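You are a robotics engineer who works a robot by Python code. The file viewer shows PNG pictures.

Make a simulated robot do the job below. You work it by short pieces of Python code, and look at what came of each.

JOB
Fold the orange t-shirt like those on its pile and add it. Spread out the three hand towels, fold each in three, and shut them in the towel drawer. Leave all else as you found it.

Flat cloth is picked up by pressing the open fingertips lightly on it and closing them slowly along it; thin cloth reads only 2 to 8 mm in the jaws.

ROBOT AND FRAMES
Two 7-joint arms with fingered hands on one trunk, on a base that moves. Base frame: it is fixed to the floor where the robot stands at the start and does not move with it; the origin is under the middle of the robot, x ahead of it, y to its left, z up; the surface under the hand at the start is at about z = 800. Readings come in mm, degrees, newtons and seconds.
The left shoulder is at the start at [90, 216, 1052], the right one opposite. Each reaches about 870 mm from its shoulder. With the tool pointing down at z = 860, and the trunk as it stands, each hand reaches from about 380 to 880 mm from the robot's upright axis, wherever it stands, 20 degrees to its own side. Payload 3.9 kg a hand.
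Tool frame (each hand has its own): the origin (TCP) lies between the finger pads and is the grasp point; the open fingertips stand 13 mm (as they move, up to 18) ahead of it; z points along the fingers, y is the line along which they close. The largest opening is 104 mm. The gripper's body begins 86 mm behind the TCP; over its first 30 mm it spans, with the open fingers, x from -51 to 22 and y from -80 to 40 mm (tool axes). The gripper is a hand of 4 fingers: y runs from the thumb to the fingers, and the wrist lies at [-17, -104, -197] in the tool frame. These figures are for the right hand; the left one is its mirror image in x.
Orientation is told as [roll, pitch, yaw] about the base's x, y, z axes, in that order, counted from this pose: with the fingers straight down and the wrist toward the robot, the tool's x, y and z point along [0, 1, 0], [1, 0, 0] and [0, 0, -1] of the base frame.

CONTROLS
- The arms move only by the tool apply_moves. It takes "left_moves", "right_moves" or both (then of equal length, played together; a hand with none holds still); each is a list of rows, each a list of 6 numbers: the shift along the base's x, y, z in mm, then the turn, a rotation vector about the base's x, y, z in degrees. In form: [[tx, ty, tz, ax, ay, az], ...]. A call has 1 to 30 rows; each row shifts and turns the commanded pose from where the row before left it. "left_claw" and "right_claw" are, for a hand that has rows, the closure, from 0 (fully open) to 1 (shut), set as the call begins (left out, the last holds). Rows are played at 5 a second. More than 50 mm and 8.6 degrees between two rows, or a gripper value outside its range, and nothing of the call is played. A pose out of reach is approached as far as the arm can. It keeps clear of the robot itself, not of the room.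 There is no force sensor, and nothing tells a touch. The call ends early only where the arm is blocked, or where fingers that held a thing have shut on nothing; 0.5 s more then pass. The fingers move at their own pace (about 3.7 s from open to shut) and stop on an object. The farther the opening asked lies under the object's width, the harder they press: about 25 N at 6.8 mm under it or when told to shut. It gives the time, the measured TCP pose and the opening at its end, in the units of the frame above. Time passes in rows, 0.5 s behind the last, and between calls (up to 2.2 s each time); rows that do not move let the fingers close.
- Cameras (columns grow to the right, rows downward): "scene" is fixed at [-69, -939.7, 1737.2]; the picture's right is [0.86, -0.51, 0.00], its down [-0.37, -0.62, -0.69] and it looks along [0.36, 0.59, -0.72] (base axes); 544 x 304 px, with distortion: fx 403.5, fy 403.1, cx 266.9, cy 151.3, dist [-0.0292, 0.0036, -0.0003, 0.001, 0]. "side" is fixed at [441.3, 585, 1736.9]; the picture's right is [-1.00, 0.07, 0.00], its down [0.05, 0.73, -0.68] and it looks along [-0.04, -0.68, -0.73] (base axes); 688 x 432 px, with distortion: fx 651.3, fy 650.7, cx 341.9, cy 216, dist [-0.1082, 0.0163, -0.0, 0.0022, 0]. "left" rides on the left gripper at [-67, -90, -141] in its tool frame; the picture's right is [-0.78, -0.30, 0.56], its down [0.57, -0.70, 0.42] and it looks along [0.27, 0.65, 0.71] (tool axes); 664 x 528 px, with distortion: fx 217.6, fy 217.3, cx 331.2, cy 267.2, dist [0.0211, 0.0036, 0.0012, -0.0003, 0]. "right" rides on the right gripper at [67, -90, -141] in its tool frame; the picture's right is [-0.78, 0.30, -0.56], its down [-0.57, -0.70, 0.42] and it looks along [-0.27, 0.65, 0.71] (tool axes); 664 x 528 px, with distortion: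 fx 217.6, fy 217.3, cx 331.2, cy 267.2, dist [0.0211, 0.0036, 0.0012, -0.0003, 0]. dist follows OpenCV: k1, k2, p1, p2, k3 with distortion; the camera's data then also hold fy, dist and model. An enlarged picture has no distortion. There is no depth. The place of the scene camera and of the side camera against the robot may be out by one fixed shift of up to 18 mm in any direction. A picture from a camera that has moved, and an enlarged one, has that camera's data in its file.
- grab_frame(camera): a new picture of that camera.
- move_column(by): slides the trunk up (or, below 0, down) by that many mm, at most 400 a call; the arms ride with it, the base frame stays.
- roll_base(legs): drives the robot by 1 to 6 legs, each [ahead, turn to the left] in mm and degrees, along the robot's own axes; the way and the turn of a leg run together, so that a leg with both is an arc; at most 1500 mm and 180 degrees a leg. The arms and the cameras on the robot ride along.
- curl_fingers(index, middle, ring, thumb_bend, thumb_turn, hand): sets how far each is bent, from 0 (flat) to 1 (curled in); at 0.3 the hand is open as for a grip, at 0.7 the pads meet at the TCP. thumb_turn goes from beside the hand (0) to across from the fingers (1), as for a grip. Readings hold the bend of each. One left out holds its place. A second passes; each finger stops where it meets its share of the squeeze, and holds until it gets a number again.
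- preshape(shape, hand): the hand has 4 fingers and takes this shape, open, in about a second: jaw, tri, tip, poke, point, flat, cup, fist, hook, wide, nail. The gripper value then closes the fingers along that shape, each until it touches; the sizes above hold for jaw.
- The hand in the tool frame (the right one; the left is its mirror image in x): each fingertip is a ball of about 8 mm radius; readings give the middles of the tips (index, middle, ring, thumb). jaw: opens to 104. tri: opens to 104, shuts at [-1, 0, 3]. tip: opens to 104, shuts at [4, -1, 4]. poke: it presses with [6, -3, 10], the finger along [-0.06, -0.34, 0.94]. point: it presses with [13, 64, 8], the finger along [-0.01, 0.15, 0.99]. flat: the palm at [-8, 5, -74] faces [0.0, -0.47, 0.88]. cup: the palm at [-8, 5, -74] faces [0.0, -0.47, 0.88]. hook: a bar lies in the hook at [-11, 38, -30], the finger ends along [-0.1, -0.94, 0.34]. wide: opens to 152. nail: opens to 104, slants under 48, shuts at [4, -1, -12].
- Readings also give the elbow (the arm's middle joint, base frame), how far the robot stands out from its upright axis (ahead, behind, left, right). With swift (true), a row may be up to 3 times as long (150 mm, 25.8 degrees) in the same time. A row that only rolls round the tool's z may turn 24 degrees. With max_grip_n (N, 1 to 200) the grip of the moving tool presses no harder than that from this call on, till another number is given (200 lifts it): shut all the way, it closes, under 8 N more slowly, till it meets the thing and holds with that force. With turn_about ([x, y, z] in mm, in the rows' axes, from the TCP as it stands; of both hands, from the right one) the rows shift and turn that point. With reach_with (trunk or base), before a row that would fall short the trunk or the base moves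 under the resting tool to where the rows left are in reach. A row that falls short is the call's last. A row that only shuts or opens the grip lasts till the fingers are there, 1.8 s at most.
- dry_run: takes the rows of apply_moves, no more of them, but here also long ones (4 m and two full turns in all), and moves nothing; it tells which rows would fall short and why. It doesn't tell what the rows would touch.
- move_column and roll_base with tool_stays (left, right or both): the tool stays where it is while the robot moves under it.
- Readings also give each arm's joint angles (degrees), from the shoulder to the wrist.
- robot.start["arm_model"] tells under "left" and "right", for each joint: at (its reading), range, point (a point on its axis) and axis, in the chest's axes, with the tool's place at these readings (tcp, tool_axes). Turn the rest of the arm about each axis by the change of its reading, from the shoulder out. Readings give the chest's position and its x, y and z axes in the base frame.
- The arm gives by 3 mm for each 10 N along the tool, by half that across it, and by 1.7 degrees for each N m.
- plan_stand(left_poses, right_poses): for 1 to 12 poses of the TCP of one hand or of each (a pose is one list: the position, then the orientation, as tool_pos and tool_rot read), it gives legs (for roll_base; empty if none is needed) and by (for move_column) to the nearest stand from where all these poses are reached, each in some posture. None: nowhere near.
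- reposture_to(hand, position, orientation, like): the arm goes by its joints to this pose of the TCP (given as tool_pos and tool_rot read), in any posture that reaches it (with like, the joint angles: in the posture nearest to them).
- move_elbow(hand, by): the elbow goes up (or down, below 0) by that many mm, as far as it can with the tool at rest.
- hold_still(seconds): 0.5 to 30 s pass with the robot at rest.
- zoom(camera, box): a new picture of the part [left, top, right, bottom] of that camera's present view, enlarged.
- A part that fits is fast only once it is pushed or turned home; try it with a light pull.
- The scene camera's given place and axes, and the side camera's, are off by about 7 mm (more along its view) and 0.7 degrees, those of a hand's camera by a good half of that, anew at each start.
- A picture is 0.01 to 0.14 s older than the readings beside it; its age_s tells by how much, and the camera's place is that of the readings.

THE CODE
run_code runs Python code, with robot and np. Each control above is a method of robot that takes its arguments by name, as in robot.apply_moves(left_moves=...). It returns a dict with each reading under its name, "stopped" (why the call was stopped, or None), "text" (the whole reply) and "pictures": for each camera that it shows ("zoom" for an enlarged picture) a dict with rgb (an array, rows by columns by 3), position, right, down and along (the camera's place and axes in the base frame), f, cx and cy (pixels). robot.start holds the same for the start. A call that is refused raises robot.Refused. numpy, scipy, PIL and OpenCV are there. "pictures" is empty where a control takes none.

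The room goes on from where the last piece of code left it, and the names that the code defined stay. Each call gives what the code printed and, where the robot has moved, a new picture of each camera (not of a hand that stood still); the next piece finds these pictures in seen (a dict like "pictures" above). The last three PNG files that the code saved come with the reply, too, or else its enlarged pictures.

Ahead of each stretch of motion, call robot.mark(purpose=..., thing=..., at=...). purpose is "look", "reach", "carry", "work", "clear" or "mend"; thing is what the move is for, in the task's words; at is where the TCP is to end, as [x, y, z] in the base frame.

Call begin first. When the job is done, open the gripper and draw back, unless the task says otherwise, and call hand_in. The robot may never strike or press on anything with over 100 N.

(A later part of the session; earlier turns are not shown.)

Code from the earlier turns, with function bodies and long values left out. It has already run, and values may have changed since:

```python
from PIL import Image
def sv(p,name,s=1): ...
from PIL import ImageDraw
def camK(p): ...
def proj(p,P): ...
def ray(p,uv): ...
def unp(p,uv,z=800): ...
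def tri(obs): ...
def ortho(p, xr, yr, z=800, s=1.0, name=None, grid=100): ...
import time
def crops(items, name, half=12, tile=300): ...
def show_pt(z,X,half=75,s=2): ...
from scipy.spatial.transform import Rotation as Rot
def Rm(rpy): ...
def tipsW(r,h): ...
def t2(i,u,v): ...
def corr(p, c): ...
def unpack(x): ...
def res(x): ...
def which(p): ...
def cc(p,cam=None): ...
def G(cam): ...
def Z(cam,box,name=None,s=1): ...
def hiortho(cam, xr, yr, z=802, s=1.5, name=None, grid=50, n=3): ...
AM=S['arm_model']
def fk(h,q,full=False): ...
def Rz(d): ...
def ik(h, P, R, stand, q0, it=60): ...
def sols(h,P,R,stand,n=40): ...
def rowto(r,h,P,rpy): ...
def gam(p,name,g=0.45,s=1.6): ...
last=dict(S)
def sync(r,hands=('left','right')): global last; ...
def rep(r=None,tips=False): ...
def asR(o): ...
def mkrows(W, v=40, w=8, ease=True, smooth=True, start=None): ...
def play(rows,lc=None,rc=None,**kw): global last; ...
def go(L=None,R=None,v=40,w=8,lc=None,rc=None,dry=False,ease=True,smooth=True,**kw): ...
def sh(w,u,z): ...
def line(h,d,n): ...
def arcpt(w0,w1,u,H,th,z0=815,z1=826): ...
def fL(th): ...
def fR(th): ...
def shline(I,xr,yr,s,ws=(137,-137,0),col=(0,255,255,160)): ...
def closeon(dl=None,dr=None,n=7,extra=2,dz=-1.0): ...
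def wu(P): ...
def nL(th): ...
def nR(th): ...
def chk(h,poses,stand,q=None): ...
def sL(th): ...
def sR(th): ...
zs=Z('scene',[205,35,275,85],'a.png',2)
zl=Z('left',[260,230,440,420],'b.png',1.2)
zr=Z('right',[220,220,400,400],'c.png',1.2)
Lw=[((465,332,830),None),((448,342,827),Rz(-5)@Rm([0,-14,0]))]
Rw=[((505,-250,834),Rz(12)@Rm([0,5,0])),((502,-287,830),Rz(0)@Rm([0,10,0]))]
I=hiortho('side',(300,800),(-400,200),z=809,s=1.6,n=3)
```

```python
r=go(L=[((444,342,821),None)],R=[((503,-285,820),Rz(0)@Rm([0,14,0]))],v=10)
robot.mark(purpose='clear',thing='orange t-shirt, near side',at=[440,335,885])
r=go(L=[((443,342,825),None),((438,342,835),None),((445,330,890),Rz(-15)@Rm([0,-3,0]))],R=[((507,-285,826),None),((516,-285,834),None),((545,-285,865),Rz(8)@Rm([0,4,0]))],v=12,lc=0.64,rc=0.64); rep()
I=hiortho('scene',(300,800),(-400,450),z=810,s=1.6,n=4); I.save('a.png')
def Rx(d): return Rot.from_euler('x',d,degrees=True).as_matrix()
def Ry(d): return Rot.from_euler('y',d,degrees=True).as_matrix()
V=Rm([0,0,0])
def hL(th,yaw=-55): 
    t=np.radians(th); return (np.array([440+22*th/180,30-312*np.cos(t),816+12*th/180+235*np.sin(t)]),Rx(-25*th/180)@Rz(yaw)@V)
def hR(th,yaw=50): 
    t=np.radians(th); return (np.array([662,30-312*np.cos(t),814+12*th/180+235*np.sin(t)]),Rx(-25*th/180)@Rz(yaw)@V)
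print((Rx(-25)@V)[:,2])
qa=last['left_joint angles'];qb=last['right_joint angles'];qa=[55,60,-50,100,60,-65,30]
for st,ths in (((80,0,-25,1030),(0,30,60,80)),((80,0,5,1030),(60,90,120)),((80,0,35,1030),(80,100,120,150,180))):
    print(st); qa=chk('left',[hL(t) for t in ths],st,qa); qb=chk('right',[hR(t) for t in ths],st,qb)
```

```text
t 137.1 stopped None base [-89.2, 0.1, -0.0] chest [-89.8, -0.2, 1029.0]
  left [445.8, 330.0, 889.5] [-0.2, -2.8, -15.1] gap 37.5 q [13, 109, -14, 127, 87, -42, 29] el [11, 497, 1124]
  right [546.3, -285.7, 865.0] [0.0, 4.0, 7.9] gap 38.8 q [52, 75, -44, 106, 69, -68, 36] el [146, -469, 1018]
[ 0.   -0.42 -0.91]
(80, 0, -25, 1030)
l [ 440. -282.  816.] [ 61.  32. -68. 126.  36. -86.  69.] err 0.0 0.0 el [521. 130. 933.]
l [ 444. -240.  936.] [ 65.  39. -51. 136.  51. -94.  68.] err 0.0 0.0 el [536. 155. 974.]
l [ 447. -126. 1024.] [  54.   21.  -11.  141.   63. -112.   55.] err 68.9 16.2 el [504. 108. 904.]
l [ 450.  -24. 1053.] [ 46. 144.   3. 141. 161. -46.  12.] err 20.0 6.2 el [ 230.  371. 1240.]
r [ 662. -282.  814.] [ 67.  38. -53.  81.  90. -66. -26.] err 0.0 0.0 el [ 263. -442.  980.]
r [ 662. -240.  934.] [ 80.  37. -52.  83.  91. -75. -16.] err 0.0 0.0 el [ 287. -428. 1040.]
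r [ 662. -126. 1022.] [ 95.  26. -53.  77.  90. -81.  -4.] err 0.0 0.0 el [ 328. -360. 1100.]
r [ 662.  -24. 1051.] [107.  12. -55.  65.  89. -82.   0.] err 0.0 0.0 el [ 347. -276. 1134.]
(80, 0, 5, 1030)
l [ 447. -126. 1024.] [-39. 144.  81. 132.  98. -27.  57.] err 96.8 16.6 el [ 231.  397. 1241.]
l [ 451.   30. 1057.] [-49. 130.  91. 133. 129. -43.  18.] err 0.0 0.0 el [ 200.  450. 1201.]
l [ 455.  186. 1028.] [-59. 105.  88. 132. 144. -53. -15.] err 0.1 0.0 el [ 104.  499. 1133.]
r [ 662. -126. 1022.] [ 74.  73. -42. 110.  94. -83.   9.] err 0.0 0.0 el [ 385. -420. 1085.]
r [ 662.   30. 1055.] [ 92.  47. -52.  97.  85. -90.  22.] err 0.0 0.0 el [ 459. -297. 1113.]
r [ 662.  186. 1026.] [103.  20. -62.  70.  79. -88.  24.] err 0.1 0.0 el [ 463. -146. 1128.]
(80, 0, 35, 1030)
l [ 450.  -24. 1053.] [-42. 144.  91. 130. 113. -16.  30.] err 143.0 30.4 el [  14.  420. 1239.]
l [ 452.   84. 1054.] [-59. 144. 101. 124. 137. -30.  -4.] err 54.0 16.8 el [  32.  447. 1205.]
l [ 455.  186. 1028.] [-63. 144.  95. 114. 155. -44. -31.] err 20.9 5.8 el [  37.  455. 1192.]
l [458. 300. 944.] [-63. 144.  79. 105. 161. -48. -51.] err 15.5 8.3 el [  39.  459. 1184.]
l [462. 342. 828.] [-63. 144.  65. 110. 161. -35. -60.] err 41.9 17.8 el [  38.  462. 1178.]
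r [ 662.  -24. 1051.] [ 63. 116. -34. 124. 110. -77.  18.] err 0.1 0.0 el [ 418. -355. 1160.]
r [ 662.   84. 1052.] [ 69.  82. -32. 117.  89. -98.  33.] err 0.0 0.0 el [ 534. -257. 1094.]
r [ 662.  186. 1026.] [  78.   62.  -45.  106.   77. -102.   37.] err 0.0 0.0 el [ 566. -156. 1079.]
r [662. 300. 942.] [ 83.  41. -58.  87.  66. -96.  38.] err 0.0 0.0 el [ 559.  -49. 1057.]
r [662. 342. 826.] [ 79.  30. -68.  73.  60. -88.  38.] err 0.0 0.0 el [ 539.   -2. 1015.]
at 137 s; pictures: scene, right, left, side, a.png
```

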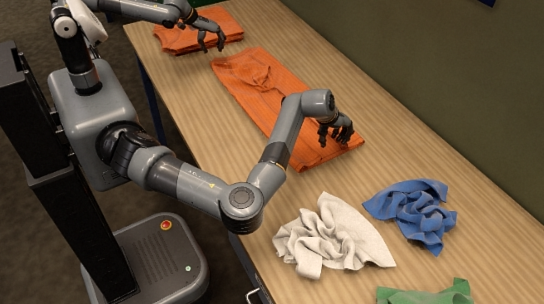

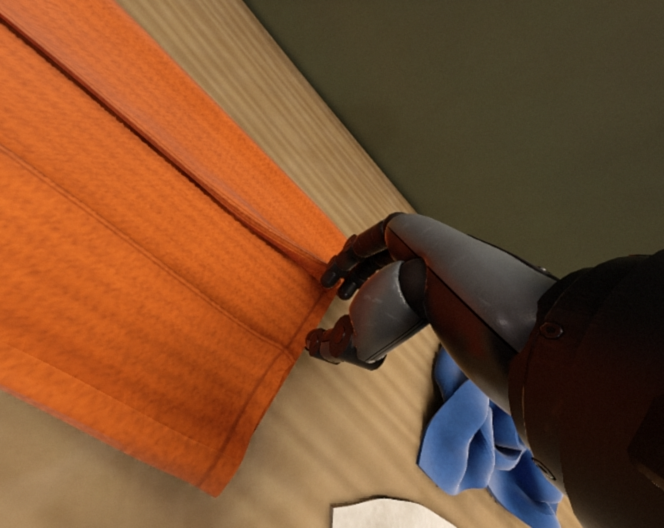

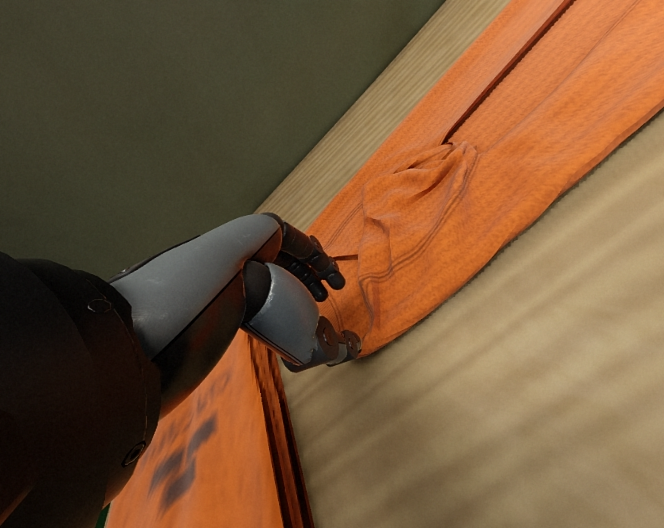

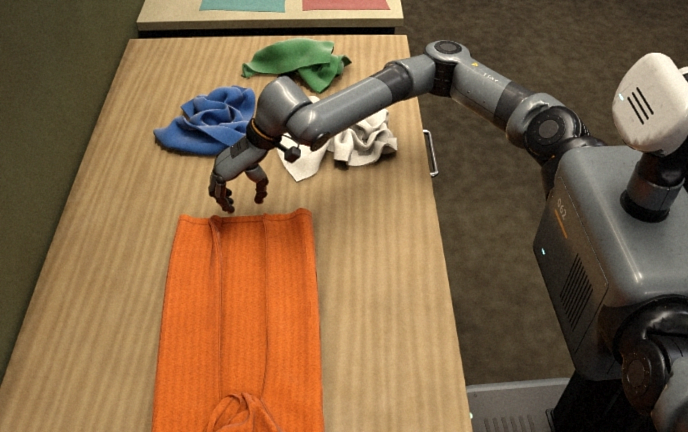

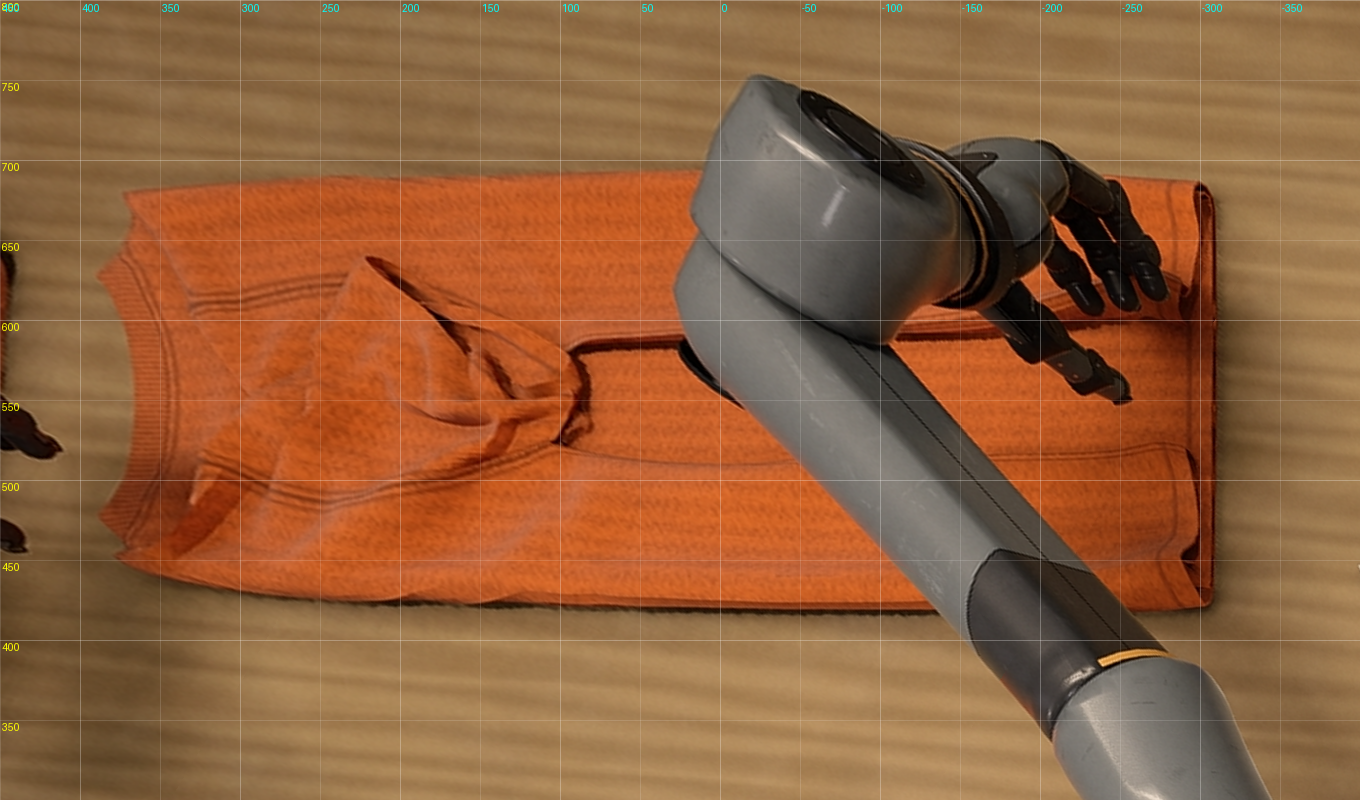

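```python
qN=np.array([60,60,-50,95,60,-65,35.])
def ik2(h,P,R,stand,q0,it=40):
    Rc=Rz(stand[2]); Pc=Rc.T@(np.array(P,float)-[stand[0],stand[1],stand[3]]); Rt=Rc.T@R
    lo,hi=np.array(AM[h]['range']).T; q=np.array(q0,float)
    for k in range(it):
        p,r,pts,axs=fk(h,q,True)
        e=np.r_[(Pc-p)/200,Rot.from_matrix(Rt@r.T).as_rotvec()]
        J=np.r_[np.cross(axs,p-pts).T/200,axs.T]
        Jp=J.T@np.linalg.inv(J@J.T+0.002*np.eye(6))
        g=-(q-qN)*np.array([.3,.3,.5,0,.1,.1,.03])*0.3+ 40*(np.exp(-(q-lo)/12)-np.exp(-(hi-q)/12))
        n=np.linalg.svd(J)[2][-1]
        dn=np.clip(n@g,-5,5)*n if k<it-6 else 0*n
        dq=np.degrees(Jp@e); dq*=min(1,15/max(1e-9,abs(dq).max()))
        q=np.clip(q+dq+dn,lo,hi)
        if k<it-6 and np.linalg.norm(e)<2e-3 and np.linalg.norm(dn)<0.3: break
    p,r,pts,axs=fk(h,q,True)
    err=np.linalg.norm(Pc-p)+3*np.degrees(np.linalg.norm(Rot.from_matrix(Rt@r.T).as_rotvec()))
    return q,err,min((q-lo).min(),(hi-q).min()),pts@Rc.T+[stand[0],stand[1],stand[3]]
def balls(h,pts,P,R):
    m=1 if h=='right' else -1; B=[]
    for a,b,rr in ((pts[1],pts[3],55),(pts[3],pts[4],55),(pts[4],pts[5],50),(pts[5],pts[6],45)):
        for t in np.linspace(0,1,6): B.append(np.r_[a+(b-a)*t,rr])
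    for p,rr in (((-12*m,-15,-100),48),((-12*m,10,-50),40),((-10*m,0,-12),28),((67*m,-90,-141),30),((-15*m,-50,-135),45)):
        B.append(np.r_[P+R@np.array(p,float),rr])
    return np.array(B)
def evalpair(Ls,Rs,st,qa=None,qb=None,verbose=False):
    qa=qN if qa is None else qa; qb=qN if qb is None else qb; worst=1e9; cl=1e9
    for (Pl,Rl),(Pr,Rr) in zip(Ls,Rs):
        Rl=asR(Rl);Rr=asR(Rr)
        qa,ea,ma,pa=ik2('left',Pl,Rl,st,qa); qb,eb,mb,pb=ik2('right',Pr,Rr,st,qb)
        A=balls('left',pa,np.array(Pl,float),Rl);B=balls('right',pb,np.array(Pr,float),Rr)
        c=(np.linalg.norm(A[:,None,:3]-B[None,:,:3],axis=2)-A[:,None,3]-B[None,:,3]).min()
        m=min(ma-(ea if ea>2 else 0),mb-(eb if eb>2 else 0),qa[3]-25,qb[3]-25); worst=min(worst,m); cl=min(cl,c)
        if verbose: print(' L',np.round(Pl).astype(int),qa.round().astype(int),'e%.0f'%ea,'elz%.0f'%pa[3][2],'| R',np.round(Pr).astype(int),qb.round().astype(int),'e%.0f'%eb,'elz%.0f'%pb[3][2],'| m%.0f clr%.0f'%(m,c))
    return worst,cl,qa,qb
t0=time.time()
for ths,hs in (((0,45,90),(-30,-20,-10)),((90,135,180),(10,20,30))):
  out=[]
  for bx in (-90,-50,-10,30):
    for hd in hs:
      for cz in (1030,1130):
        w,c,_,_=evalpair([hL(t,-45) for t in ths],[hR(t,45) for t in ths],(bx,0,hd,cz)); out.append((round(w),round(c),bx,hd,cz))
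  print(sorted(out,reverse=True)[:10])
print(time.time()-t0)
```

```text
[(6, 37, -10, -10, 1030), (0, 37, 30, -10, 1030), (-4, 37, -50, -10, 1130), (-18, 26, -90, -10, 1130), (-24, 33, -50, -10, 1030), (-25, 37, -10, -10, 1130), (-26, 34, -10, -20, 1030), (-39, 37, 30, -20, 1030), (-39, 27, -50, -20, 1130), (-49, -2, -50, -20, 1030)]
[(23, 27, 30, 30, 1030), (14, 27, 30, 30, 1130), (-7, 27, 30, 20, 1030), (-7, 27, -50, 30, 1030), (-8, 27, -10, 30, 1030), (-9, 27, -10, 30, 1130), (-17, 27, -50, 30, 1130), (-20, 27, 30, 20, 1130), (-23, 27, -10, 20, 1030), (-37, 27, -10, 20, 1130)]
2.1033334732055664
at 137 s; pictures: none, as the robot has not moved
```

```python
def hp(th,x,yaw,roll=20,Hh=220):
    t=np.radians(th); return (np.array([x,30-312*np.cos(t),815+12*th/180+Hh*np.sin(t)]),Rx(-roll*th/180)@Rz(yaw)@V)
t0=time.time(); res_=[]
for name,xl,xr,yaws in (('Lnear',445,660,[(-45,45),(-20,45),(0,60),(-30,70),(0,90),(-70,30)]),('Lfar',660,445,[(-45,45),(-60,20),(-45,0),(-80,30),(-30,70)])):
  for yl,yr in yaws:
    best=[]
    for ths,hs in (((0,45,90),(-40,-25,-10,5,20)),((90,135,180),(-10,5,20,35,50))):
      out=[]
      for bx in (-130,-70,-10,50):
        for hd in hs:
            w,c,_,_=evalpair([hp(t,xl,yl) for t in ths],[hp(t,xr,yr) for t in ths],(bx,0,hd,1080)); out.append((round(min(w,c)),round(w),round(c),bx,hd))
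      best.append(sorted(out,reverse=True)[:3])
    print(name,yl,yr,best[0],'|',best[1])
print(time.time()-t0)
```

```text
Lnear -45 45 [(19, 19, 41, -70, 5), (10, 10, 41, -10, 5), (8, 8, 41, 50, 20)] | [(27, 27, 41, -10, 35), (19, 19, 41, 50, 35), (19, 19, 41, -10, 50)]
Lnear -20 45 [(14, 14, 22, -70, 5), (6, 6, 47, -10, 5), (2, 2, 30, 50, 20)] | [(27, 27, 47, -10, 35), (25, 25, 47, -70, 50), (19, 19, 47, -10, 50)]
Lnear 0 60 [(7, 7, 23, -10, 5), (-5, 8, -5, -70, 5), (-31, -31, 54, 50, 5)] | [(24, 24, 67, -10, 35), (23, 23, 67, -70, 50), (21, 21, 67, -10, 50)]
Lnear -30 70 [(7, 7, 60, -10, 5), (5, 5, 25, 50, 20), (2, 2, 58, -10, 20)] | [(24, 24, 78, -70, 50), (23, 23, 78, -10, 50), (19, 19, 78, 50, 35)]
Lnear 0 90 [(5, 7, 5, -10, 5), (-31, -31, 22, 50, 5), (-53, -41, -53, -10, -10)] | [(29, 29, 75, -10, 50), (20, 20, 51, 50, 50), (11, 11, 102, 50, 35)]
Lnear -70 30 [(19, 19, 28, -70, 5), (17, 17, 28, -10, 5), (9, 9, 28, 50, 20)] | [(25, 25, 28, -10, 35), (16, 16, 28, 50, 35), (16, 16, 28, -10, 50)]
Lfar -45 45 [(27, 27, 41, -70, -25), (23, 23, 41, -10, -25), (21, 21, 41, -70, -40)] | [(4, 4, 36, 50, 5), (0, 9, 0, -10, 5), (-28, 2, -28, -10, 20)]
Lfar -60 20 [(22, 22, 61, -10, -40), (21, 21, 64, -70, -40), (20, 20, 64, -70, -25)] | [(-4, 3, -4, 50, 5), (-58, 0, -58, -10, 5), (-64, -12, -64, -10, 20)]
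Lfar -45 0 [(25, 25, 51, -70, -25), (19, 19, 51, -10, -40), (19, 19, 51, -70, -40)] | [(-43, -42, -43, 50, 20), (-75, -74, -75, -10, 35), (-87, -54, -87, -70, 20)]
Lfar -80 30 [(22, 22, 92, -70, -40), (19, 19, 65, -10, -40), (18, 18, 96, -10, -25)] | [(-16, 3, -16, 50, 5), (-68, -53, -68, -10, 20), (-71, -71, -65, -70, 5)]
Lfar -30 70 [(28, 29, 28, -70, -25), (28, 28, 28, -10, -25), (19, 19, 28, -10, -10)] | [(11, 11, 28, -10, 5), (9, 9, 28, 50, 5), (6, 8, 6, -10, 20)]
20.263299703598022
at 137 s; pictures: none, as the robot has not moved
```

```python
for st,ths in (((-89,0,0,1030),(0,20,45,70,90)),((-60,0,-3,1030),(0,20,45,70,90)),((-30,15,17,1030),(90,)),((-10,20,35,1030),(90,110,135,160,180))):
    print(st); evalpair([hp(t,440,-50) for t in ths],[hp(t,662,42) for t in ths],st,verbose=True)
Lw=[((450,0,900),Rz(-35)@V),((440,-282,860),Rz(-50)@V),((440,-282,816),None)];Rw=[((620,-288,865),Rz(30)@V),((662,-288,850),Rz(42)@V),((662,-288,814),None)]
go(L=Lw,R=Rw,v=48,dry=True);
sd=Z('side',[165,190,335,260],'a.png',1.8)
```

```text
(-89, 0, 0, 1030)
 L [ 440 -282  815] [ 80   4 -70  77  52 -63  41] e0 elz982 | R [ 662 -282  815] [ 66  49 -48  56  91 -64 -30] e0 elz1000 | m27 clr39
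 L [ 440 -263  892] [ 84  11 -64  84  58 -67  41] e0 elz1015 | R [ 662 -263  892] [ 73  50 -48  59  89 -70 -23] e0 elz1032 | m34 clr37
 L [ 440 -191  974] [ 85  26 -57  98  67 -72  40] e0 elz1046 | R [ 662 -191  974] [ 84  45 -50  58  85 -76 -14] e0 elz1071 | m33 clr42
 L [ 440  -77 1026] [ 81  46 -48 112  80 -72  35] e0 elz1062 | R [ 662  -77 1026] [ 96  31 -54  47  81 -79  -8] e0 elz1109 | m22 clr44
 L [ 440   30 1041] [ 73  64 -39 118  93 -70  25] e0 elz1066 | R [ 662   30 1041] [110   9 -65  18  89 -75 -12] e13 elz1141 | m-7 clr44
(-60, 0, -3, 1030)
 L [ 440 -282  815] [ 77   9 -70  87  49 -67  47] e0 elz973 | R [ 662 -282  815] [ 64  51 -48  65  90 -63 -25] e0 elz994 | m32 clr44
 L [ 440 -263  892] [ 82  16 -64  94  55 -71  47] e0 elz1008 | R [ 662 -263  892] [ 71  52 -48  68  88 -69 -19] e0 elz1027 | m39 clr44
 L [ 440 -191  974] [ 83  31 -57 107  66 -74  47] e0 elz1045 | R [ 662 -191  974] [ 82  46 -50  67  85 -76 -10] e0 elz1066 | m37 clr44
 L [ 440  -77 1026] [ 79  52 -46 120  80 -74  41] e0 elz1062 | R [ 662  -77 1026] [ 94  32 -54  57  81 -80  -3] e0 elz1104 | m24 clr44
 L [ 440   30 1041] [ 69  72 -35 126  96 -69  29] e0 elz1071 | R [ 662   30 1041] [107  10 -57  29  81 -78  -6] e0 elz1135 | m4 clr44
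(-30, 15, 17, 1030)
 L [ 440   30 1041] [ 83  42 -45 115  89 -70  27] e0 elz1067 | R [ 662   30 1041] [ 85  59 -52  88  80 -86  19] e0 elz1099 | m29 clr44
(-10, 20, 35, 1030)
 L [ 440   30 1041] [ 93  22 -50 103  92 -67  20] e0 elz1083 | R [ 662   30 1041] [ 68  96 -42 109  91 -83  24] e0 elz1118 | m32 clr44
 L [ 440  137 1029] [ 83  34 -46 107 100 -68   8] e0 elz1056 | R [ 662  137 1029] [ 79  76 -51 101  80 -89  32] e0 elz1102 | m26 clr44
 L [440 251 980] [ 72  45 -42 104 108 -69 -10] e0 elz1021 | R [662 251 980] [ 84  55 -60  86  70 -89  36] e0 elz1084 | m26 clr44
 L [440 323 901] [ 63  48 -42  98 111 -69 -26] e0 elz984 | R [662 323 901] [ 82  38 -63  70  61 -85  35] e0 elz1045 | m30 clr44
 L [440 342 827] [ 56  46 -44  94 111 -66 -35] e0 elz952 | R [662 342 827] [ 77  30 -64  62  54 -81  34] e0 elz1008 | m34 clr44
15 rows: every row is in reach
left fingertips at the last pose, as now bent (base frame): [[451.0, -307.0, 812.0], [467.0, -295.0, 812.0], [483.0, -282.0, 816.0], [423.0, -260.0, 813.0]]
right fingertips at the last pose, as now bent (base frame): [[676.0, -264.0, 810.0], [690.0, -278.0, 810.0], [704.0, -294.0, 814.0], [642.0, -307.0, 811.0]]
at 137 s; pictures: scene, side, a.png
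```

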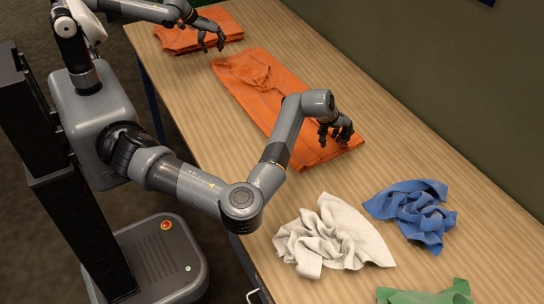

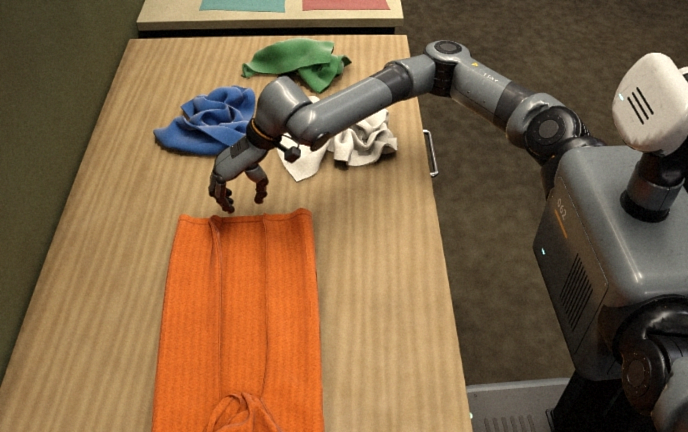

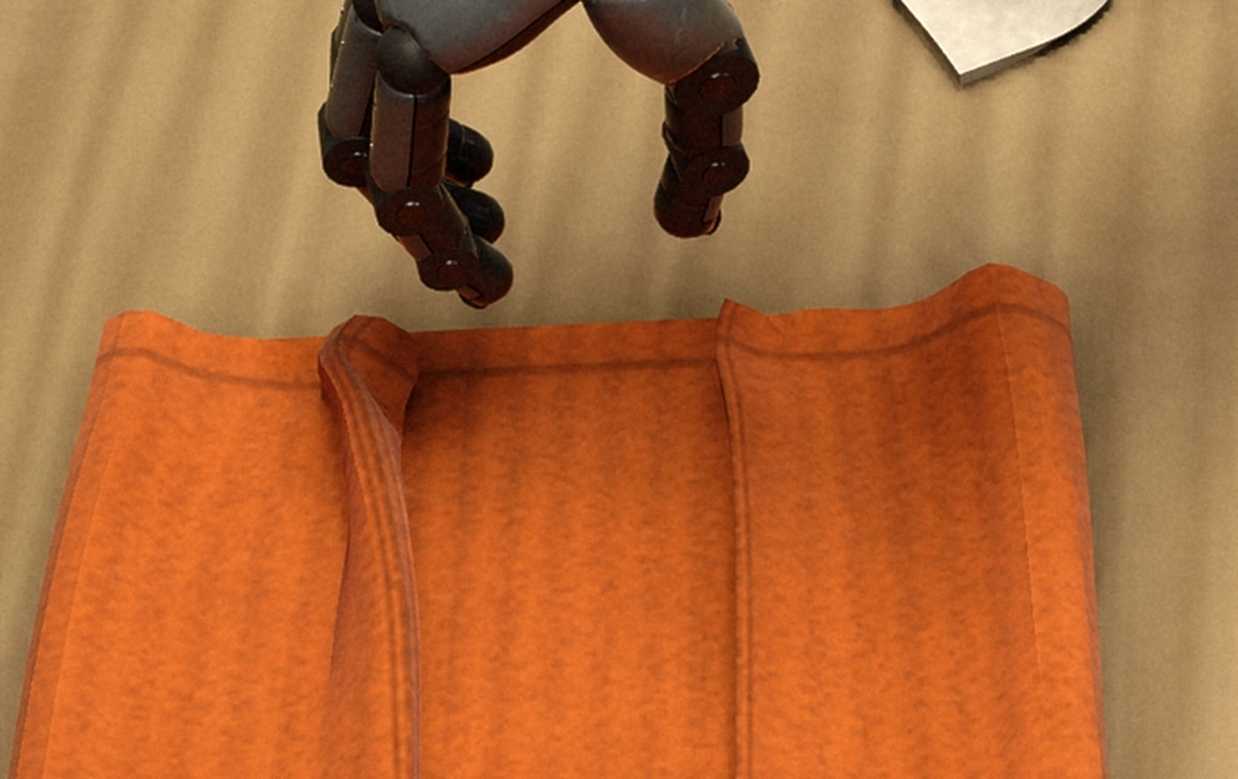

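```python
oL=Rz(-42)@Rm([0,-6,0]); oR=Rz(42)@Rm([0,5,0])
robot.mark(purpose='reach',thing='orange t-shirt, hem corners',at=[432,-282,817])
Lw=[((445,0,905),Rz(-30)@V),((434,-255,868),oL),((432,-282,838),oL)];Rw=[((625,-286,868),Rz(28)@V),((670,-284,852),oR),((672,-283,836),oR)]
go(L=Lw,R=Rw,v=48,dry=True)
r=go(L=Lw,R=Rw,v=48,lc=0.61,rc=0.61); rep()
zl=Z('left',[260,230,440,420],'b.png',1.2); zr=Z('right',[220,220,400,400],'c.png',1.2)
def mark_pts(z,pts,name,s=1.2,rad=8):
    im=Image.fromarray(z['rgb']); im=im.resize((int(im.width*s),int(im.height*s)),Image.LANCZOS); D=ImageDraw.Draw(im)
    for T in pts:
        a,b=proj(z,T)[0]*s; rr=abs(rad*s*z['f']/((np.array(T)-z['position'])@z['along']))
        D.ellipse([a-rr,b-rr,a+rr,b+rr],outline=(0,255,0))
    im.save(name)
def landing(h,z):
    T=tipsW(last,h); T[:,2]=z; return T
mark_pts(zl,landing('left',811),'b.png'); mark_pts(zr,landing('right',807),'c.png')
```

```text
15 rows: every row is in reach
left fingertips at the last pose, as now bent (base frame): [[447.0, -306.0, 837.0], [461.0, -291.0, 837.0], [475.0, -276.0, 841.0], [413.0, -263.0, 832.0]]
right fingertips at the last pose, as now bent (base frame): [[686.0, -260.0, 829.0], [700.0, -274.0, 829.0], [714.0, -289.0, 833.0], [652.0, -302.0, 835.0]]
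t 140.5 stopped None base [-89.2, 0.1, -0.0] chest [-89.8, -0.3, 1029.5]
  left [432.4, -281.5, 837.8] [-0.1, -5.7, -42.0] gap 39.8 q [78, 6, -69, 84, 41, -66, 54] el [273, 152, 974]
  right [672.8, -283.3, 835.0] [0.1, 5.0, 41.8] gap 40.5 q [74, 42, -46, 41, 86, -71, -33] el [268, -330, 1020]
at 140 s; pictures: scene, right, left, side, b.png, c.png
```

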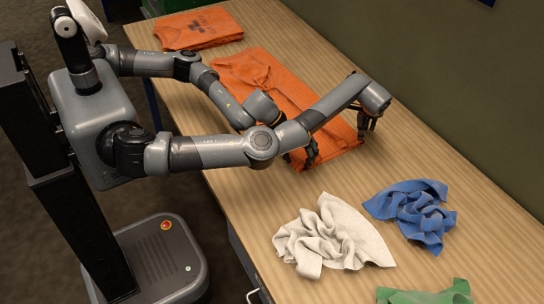

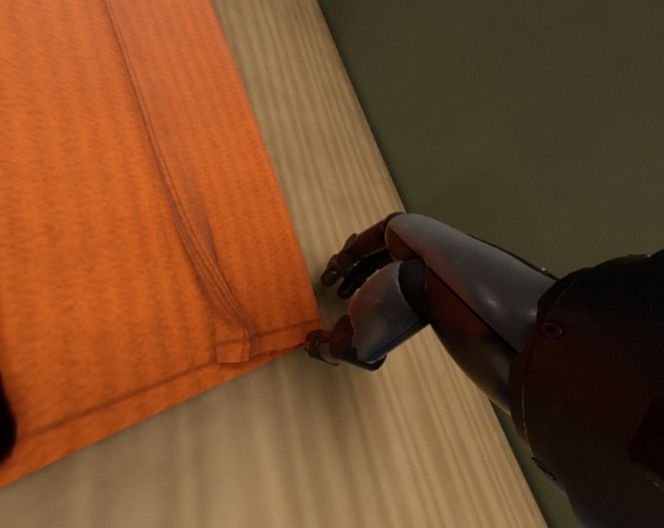

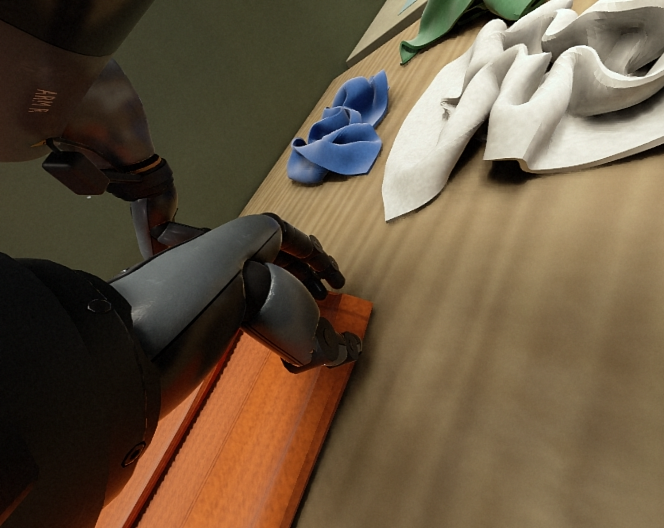

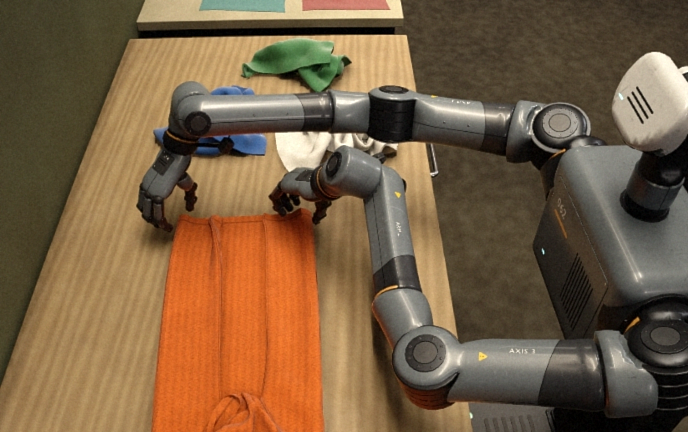

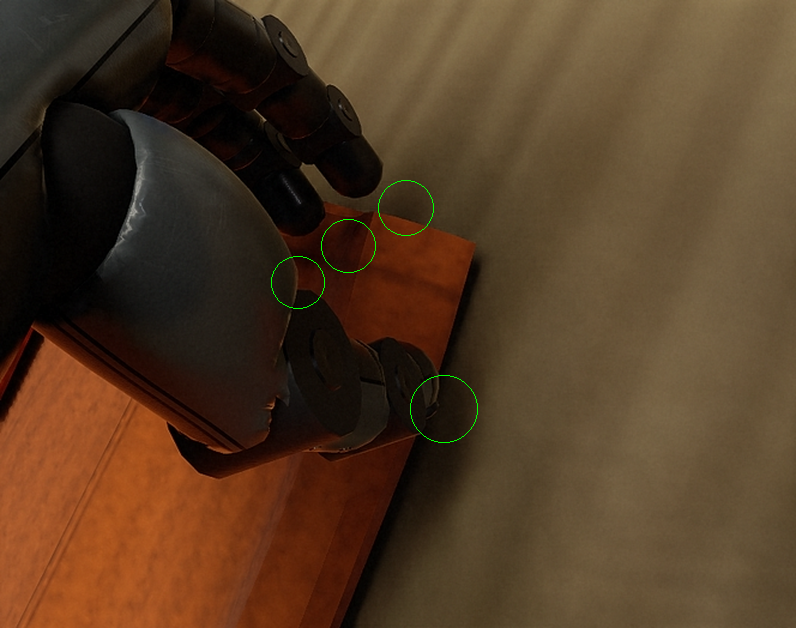

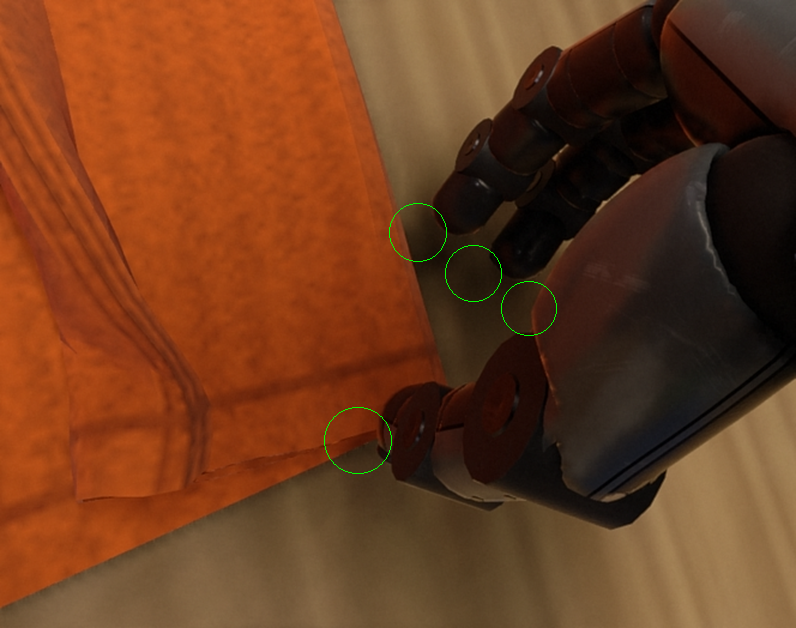

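```python
r=go(L=[((429,-279,826),None),((429,-279,816),None)],R=[((671,-276,822),None),((671,-276,811),None)],v=12); rep(tips=True)
```

```text
t 141.8 stopped None base [-89.2, 0.1, 0.1] chest [-90.3, -0.0, 1029.6]
  left [430.0, -278.3, 818.8] [0.0, -5.8, -42.0] gap 40.0 q [76, 6, -71, 84, 39, -65, 55] el [271, 156, 963]
     bend [0.55, 0.54, 0.55, 0.55, 1.0] tips [[-10.1, 27.9, 4.4], [11.2, 28.1, 3.7], [31.4, 27.6, 0.2], [0.1, -29.4, 2.7]] cmd [ 429. -279.  816.]
  right [671.4, -276.3, 811.2] [0.0, 5.0, 41.7] gap 40.5 q [71, 41, -47, 43, 86, -69, -32] el [266, -331, 1006]
     bend [0.54, 0.55, 0.54, 0.54, 1.0] tips [[9.4, 28.0, 3.8], [-10.9, 27.5, 3.6], [-31.4, 28.0, -0.3], [-0.1, -28.8, 3.1]] cmd [ 671. -276.  811.]
at 142 s; pictures: scene, right, left, side
```

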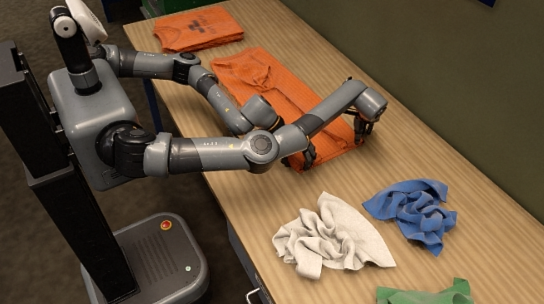

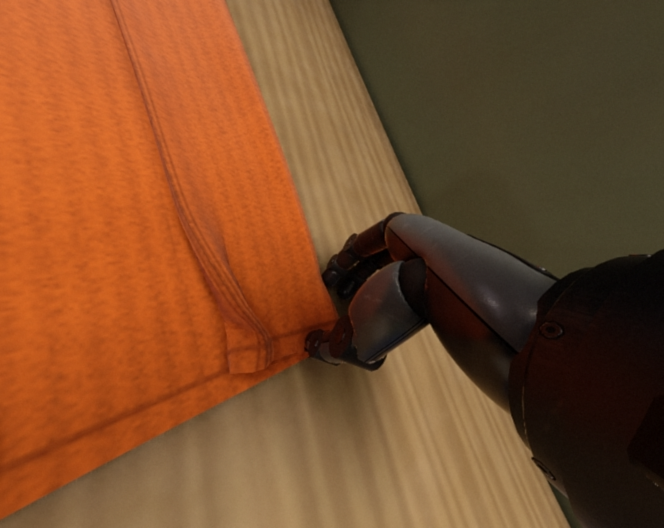

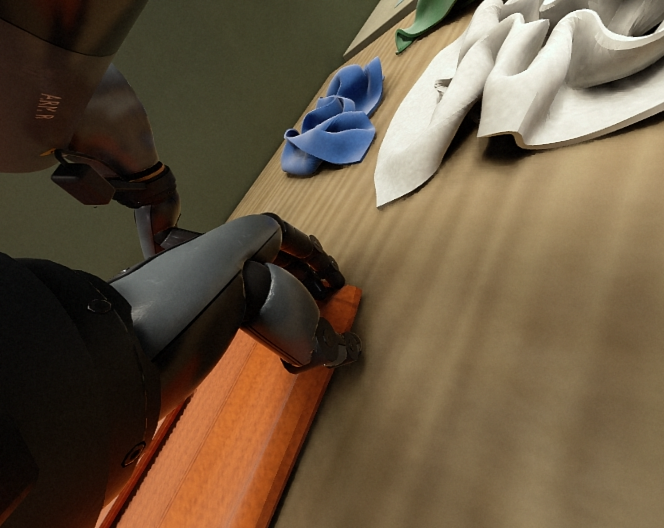

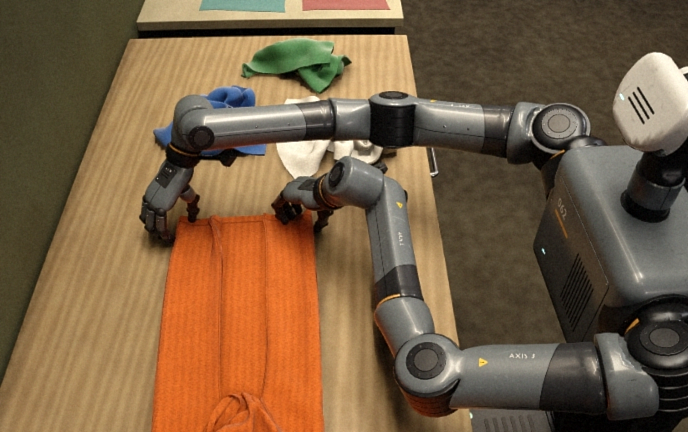

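```python
robot.mark(purpose='work',thing='orange t-shirt: pinch the hem corners',at=[437,-285,818])
r=go(R=[((671,-276,808),None)],v=5); print(last['right_tool_pos'])
r=closeon(9,-10,n=6,extra=2,dz=0); rep(tips=True)
PL0=np.array(last['left_tool_pos']);PR0=np.array(last['right_tool_pos'])
yEnd=345
def hL(th):
    t=np.radians(th);k=th/180; c=(PL0[1]+yEnd)/2; rr=(yEnd-PL0[1])/2
    return (np.array([PL0[0]+k*8,c-rr*np.cos(t),818+16*k+222*np.sin(t)]),Rx(-24*k)@Rz(-42-6*k)@Rm([0,-6*(1-k),0]))
def hR(th):
    t=np.radians(th);k=th/180; c=(PR0[1]+yEnd)/2; rr=(yEnd-PR0[1])/2
    return (np.array([PR0[0]+k*5,c-rr*np.cos(t),812+16*k+222*np.sin(t)]),Rx(-24*k)@Rz(42)@Rm([0,5*(1-k),0]))
robot.mark(purpose='work',thing='orange t-shirt: fold in half',at=[float(a) for a in hL(180)[0]])
ths=(12,25)
r=go(L=[hL(t) for t in ths],R=[hR(t) for t in ths],v=22); rep()
zs=Z('scene',[275,105,385,185],'a.png',2); sd=Z('side',[150,150,340,270],'b.png',1.6)
```

```text
[671.9, -275.6, 809.9]
t 144.6 stopped None base [-89.2, 0.1, -0.0] chest [-90.7, 0.2, 1029.5]
  left [435.4, -284.2, 818.3] [0.1, -6.1, -42.1] gap 0.0 q [76, 5, -71, 82, 39, -64, 54] el [270, 150, 964]
     bend [0.7, 0.7, 0.71, 0.69, 1.0] tips [[-7.6, 4.4, 4.7], [11.0, 5.5, 4.2], [29.4, 1.1, 0.3], [-0.3, -12.4, 3.2]] cmd [ 435.7 -285.   816. ]
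  right [664.1, -282.1, 810.3] [0.0, 5.1, 41.7] gap 0.0 q [69, 43, -46, 47, 86, -69, -31] el [259, -344, 1002]
     bend [0.7, 0.71, 0.72, 0.68, 1.0] tips [[7.3, 4.2, 4.2], [-11.7, 2.5, 4.7], [-29.0, 0.8, -0.4], [0.0, -12.8, 2.5]] cmd [ 663.6 -282.7  808. ]
t 146.3 stopped None base [-89.2, 0.1, 0.1] chest [-89.7, -0.4, 1029.4]
  left [437.8, -254.2, 913.5] [-2.3, -7.2, -42.6] gap 0.0 q [80, 12, -61, 91, 47, -71, 51] el [284, 180, 997]
  right [665.6, -252.9, 907.7] [-2.3, 6.7, 41.8] gap 0.0 q [78, 45, -48, 51, 85, -76, -24] el [266, -337, 1046]
at 147 s; pictures: scene, right, left, side, a.png, b.png
```

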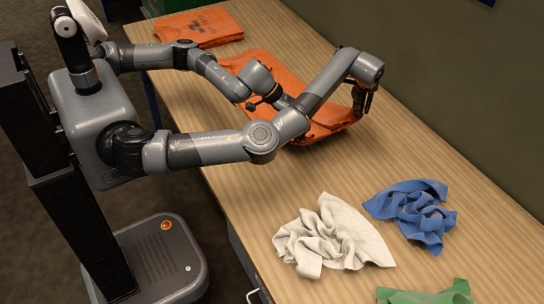

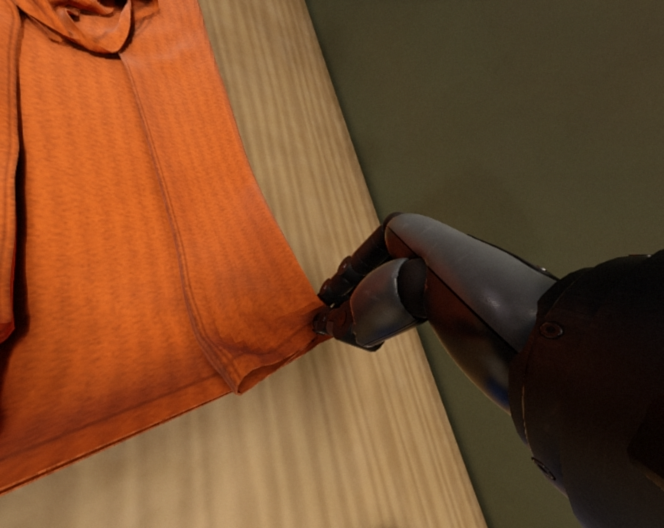

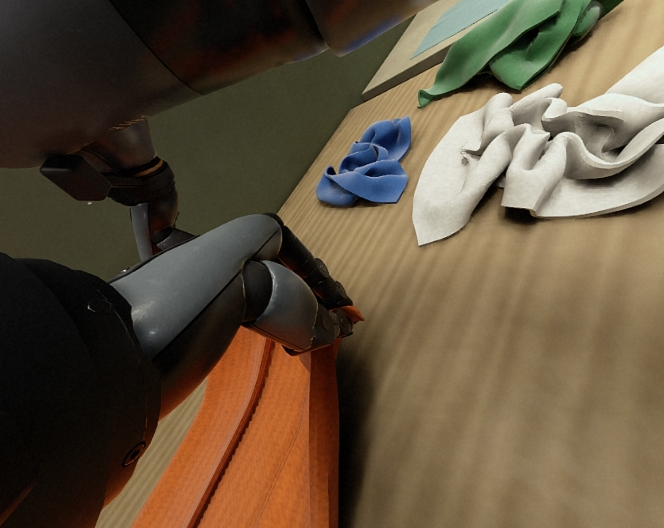

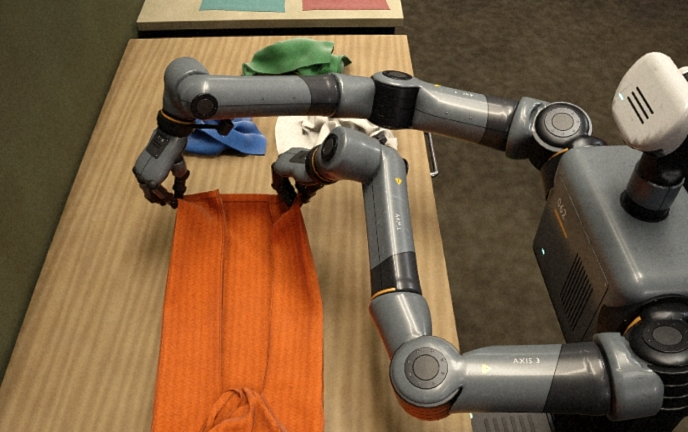

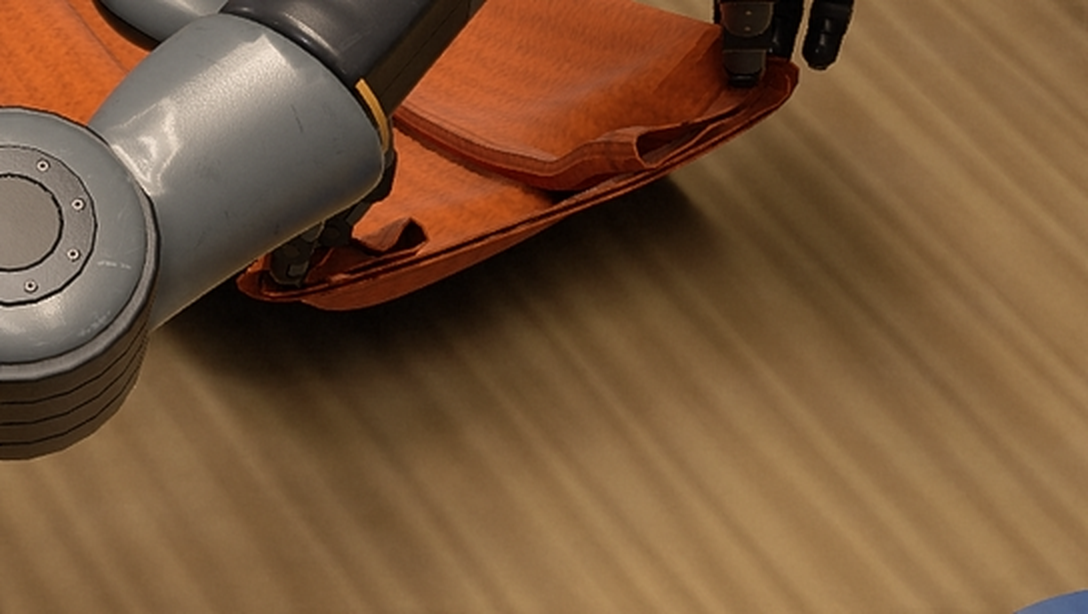

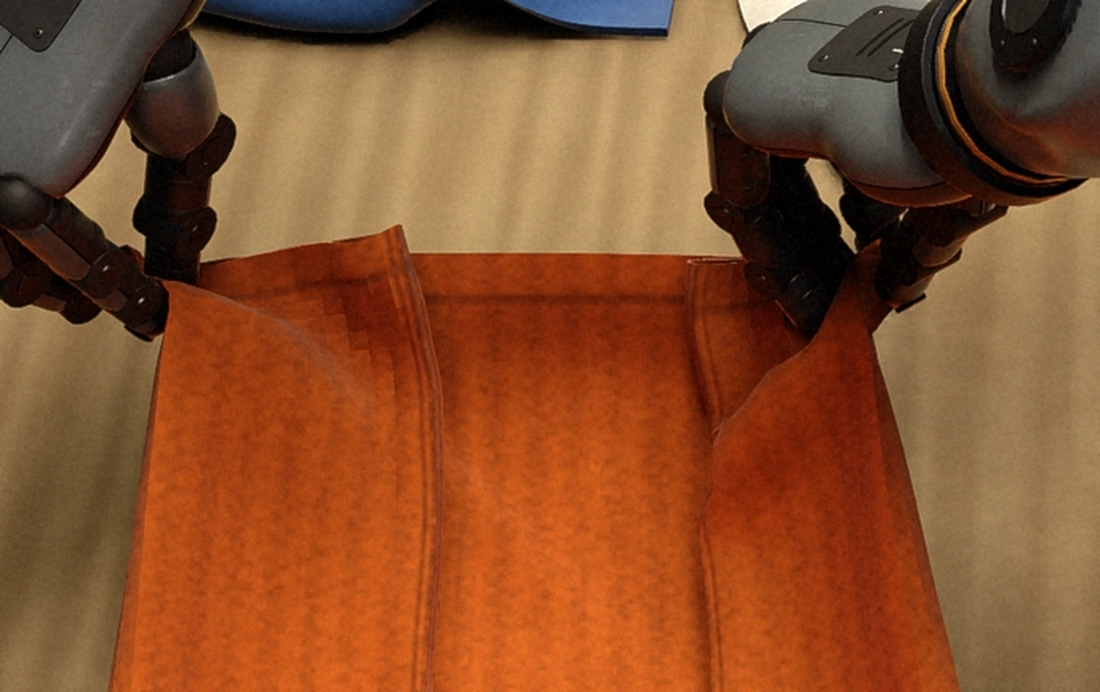

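```python
ths=(40,56,72)
go(L=[hL(t) for t in ths],R=[hR(t) for t in ths],v=32,dry=True)
print(evalpair([hL(72)],[hR(72)],(-50,12,17,1030),verbose=True)[:2],evalpair([hL(t) for t in (72,100,140,180)],[hR(t) for t in (72,100,140,180)],(-12,23,33,1030),verbose=True)[:2])
r=go(L=[hL(t) for t in ths],R=[hR(t) for t in ths],v=32); rep()
```

```text
9 rows: every row is in reach
left fingertips at the last pose, as now bent (base frame): [[437.0, -74.0, 1033.0], [450.0, -62.0, 1031.0], [461.0, -47.0, 1031.0], [432.0, -58.0, 1030.0]]
right fingertips at the last pose, as now bent (base frame): [[665.0, -59.0, 1024.0], [677.0, -73.0, 1025.0], [688.0, -86.0, 1033.0], [658.0, -74.0, 1028.0]]
 L [ 439  -67 1036] [ 88  28 -52 108  74 -68  41] e0 elz1068 | R [ 666  -65 1030] [ 81  67 -50  85  84 -87   8] e0 elz1095 | m28 clr59
 L [ 439  -67 1036] [ 98  13 -56 102  78 -62  39] e0 elz1093 | R [ 666  -65 1030] [ 64 107 -43 107 100 -78  12] e0 elz1137 | m36 clr59
 L [ 440   85 1046] [ 85  32 -47 111  91 -64  22] e0 elz1061 | R [ 667   86 1040] [ 80  79 -51  99  83 -92  26] e0 elz1110 | m23 clr56
 L [442 271 973] [ 67  50 -40 106 109 -66  -9] e0 elz1009 | R [668 272 967] [ 88  44 -63  73  69 -90  31] e0 elz1086 | m25 clr51
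 L [443 345 834] [ 54  48 -42  94 114 -65 -33] e0 elz948 | R [669 345 828] [ 82  21 -64  47  55 -81  27] e0 elz1016 | m22 clr45
(np.float64(28.28269956548951), np.float64(59.121082789966835)) (np.float64(21.686976792857045), np.float64(45.48553472183828))
t 149.1 stopped None base [-89.2, 0.1, -0.0] chest [-89.7, -0.0, 1028.4]
  left [439.7, -66.0, 1035.3] [-7.0, -10.0, -43.6] gap 0.0 q [72, 40, -38, 116, 69, -80, 40] el [265, 331, 1011]
  right [666.3, -66.4, 1028.7] [-7.5, 9.3, 41.0] gap 0.0 q [108, 17, -68, 18, 94, -79, -19] el [272, -160, 1140]
at 149 s; pictures: scene, right, left, side
```

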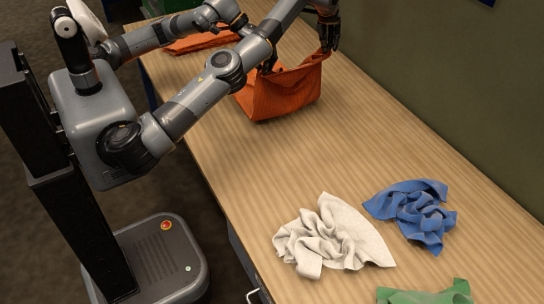

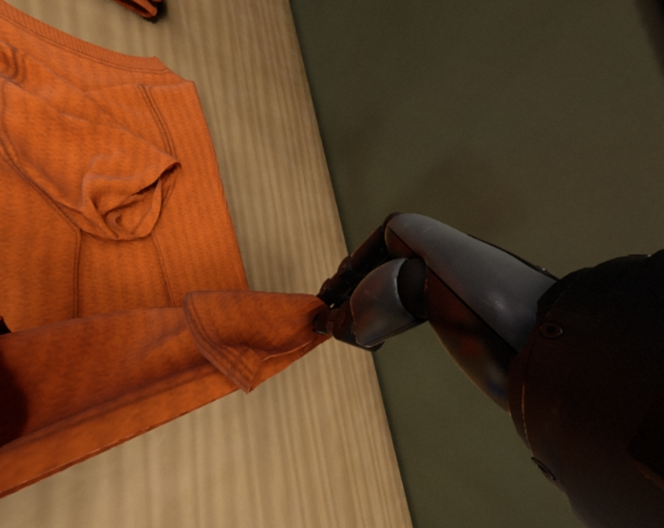

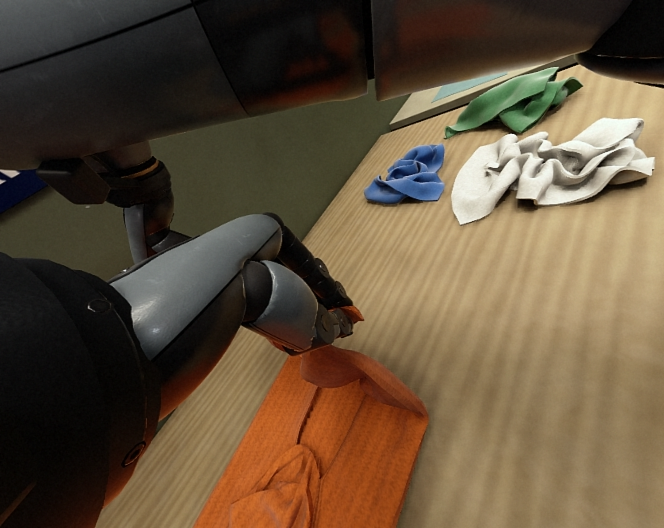

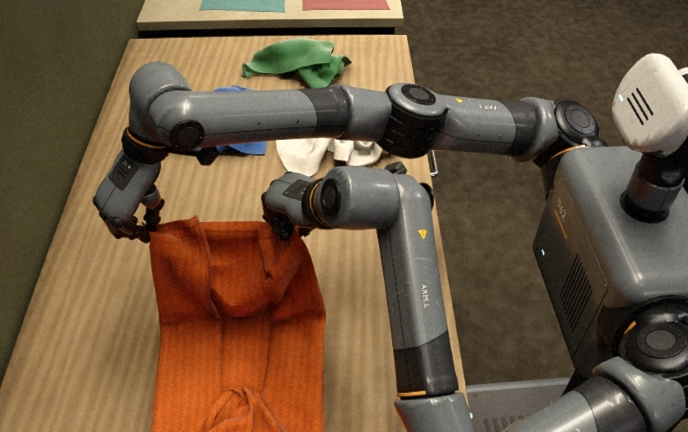

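```python
r=robot.roll_base(legs=[[88,35]],tool_stays='both'); sync(r); rep()
ths=(95,118,140,160)
go(L=[hL(t) for t in ths],R=[hR(t) for t in ths],v=32,dry=True);
```

```text
t 150.0 stopped None base [-89.2, 0.1, 0.1] chest [-89.8, -0.2, 1028.4]
  left [440.2, -65.9, 1034.9] [-7.0, -10.0, -43.6] gap 0.0 q [72, 40, -38, 115, 69, -80, 40] el [265, 331, 1011]
  right [666.1, -66.4, 1028.6] [-7.5, 9.3, 41.0] gap 0.0 q [108, 17, -68, 18, 94, -79, -19] el [272, -160, 1140]
15 rows: right hand would fall short: row 1, 2, 3, 4, 5, 6, 7, 8, 9, 10, 11, 12, 13, 14 (row 1: the arm is stretched; short by 9.0 mm and 0.0 degrees; no clear posture reaches the last pose from here; with reach_with the robot looks for a place from which the rows are in reach)
left fingertips at the last pose, as now bent (base frame): [[439.0, 318.0, 907.0], [453.0, 329.0, 903.0], [464.0, 343.0, 901.0], [435.0, 334.0, 902.0]]
right fingertips at the last pose, as now bent (base frame): [[666.0, 332.0, 896.0], [678.0, 319.0, 900.0], [689.0, 307.0, 910.0], [660.0, 318.0, 903.0]]
at 150 s; pictures: scene, side
```

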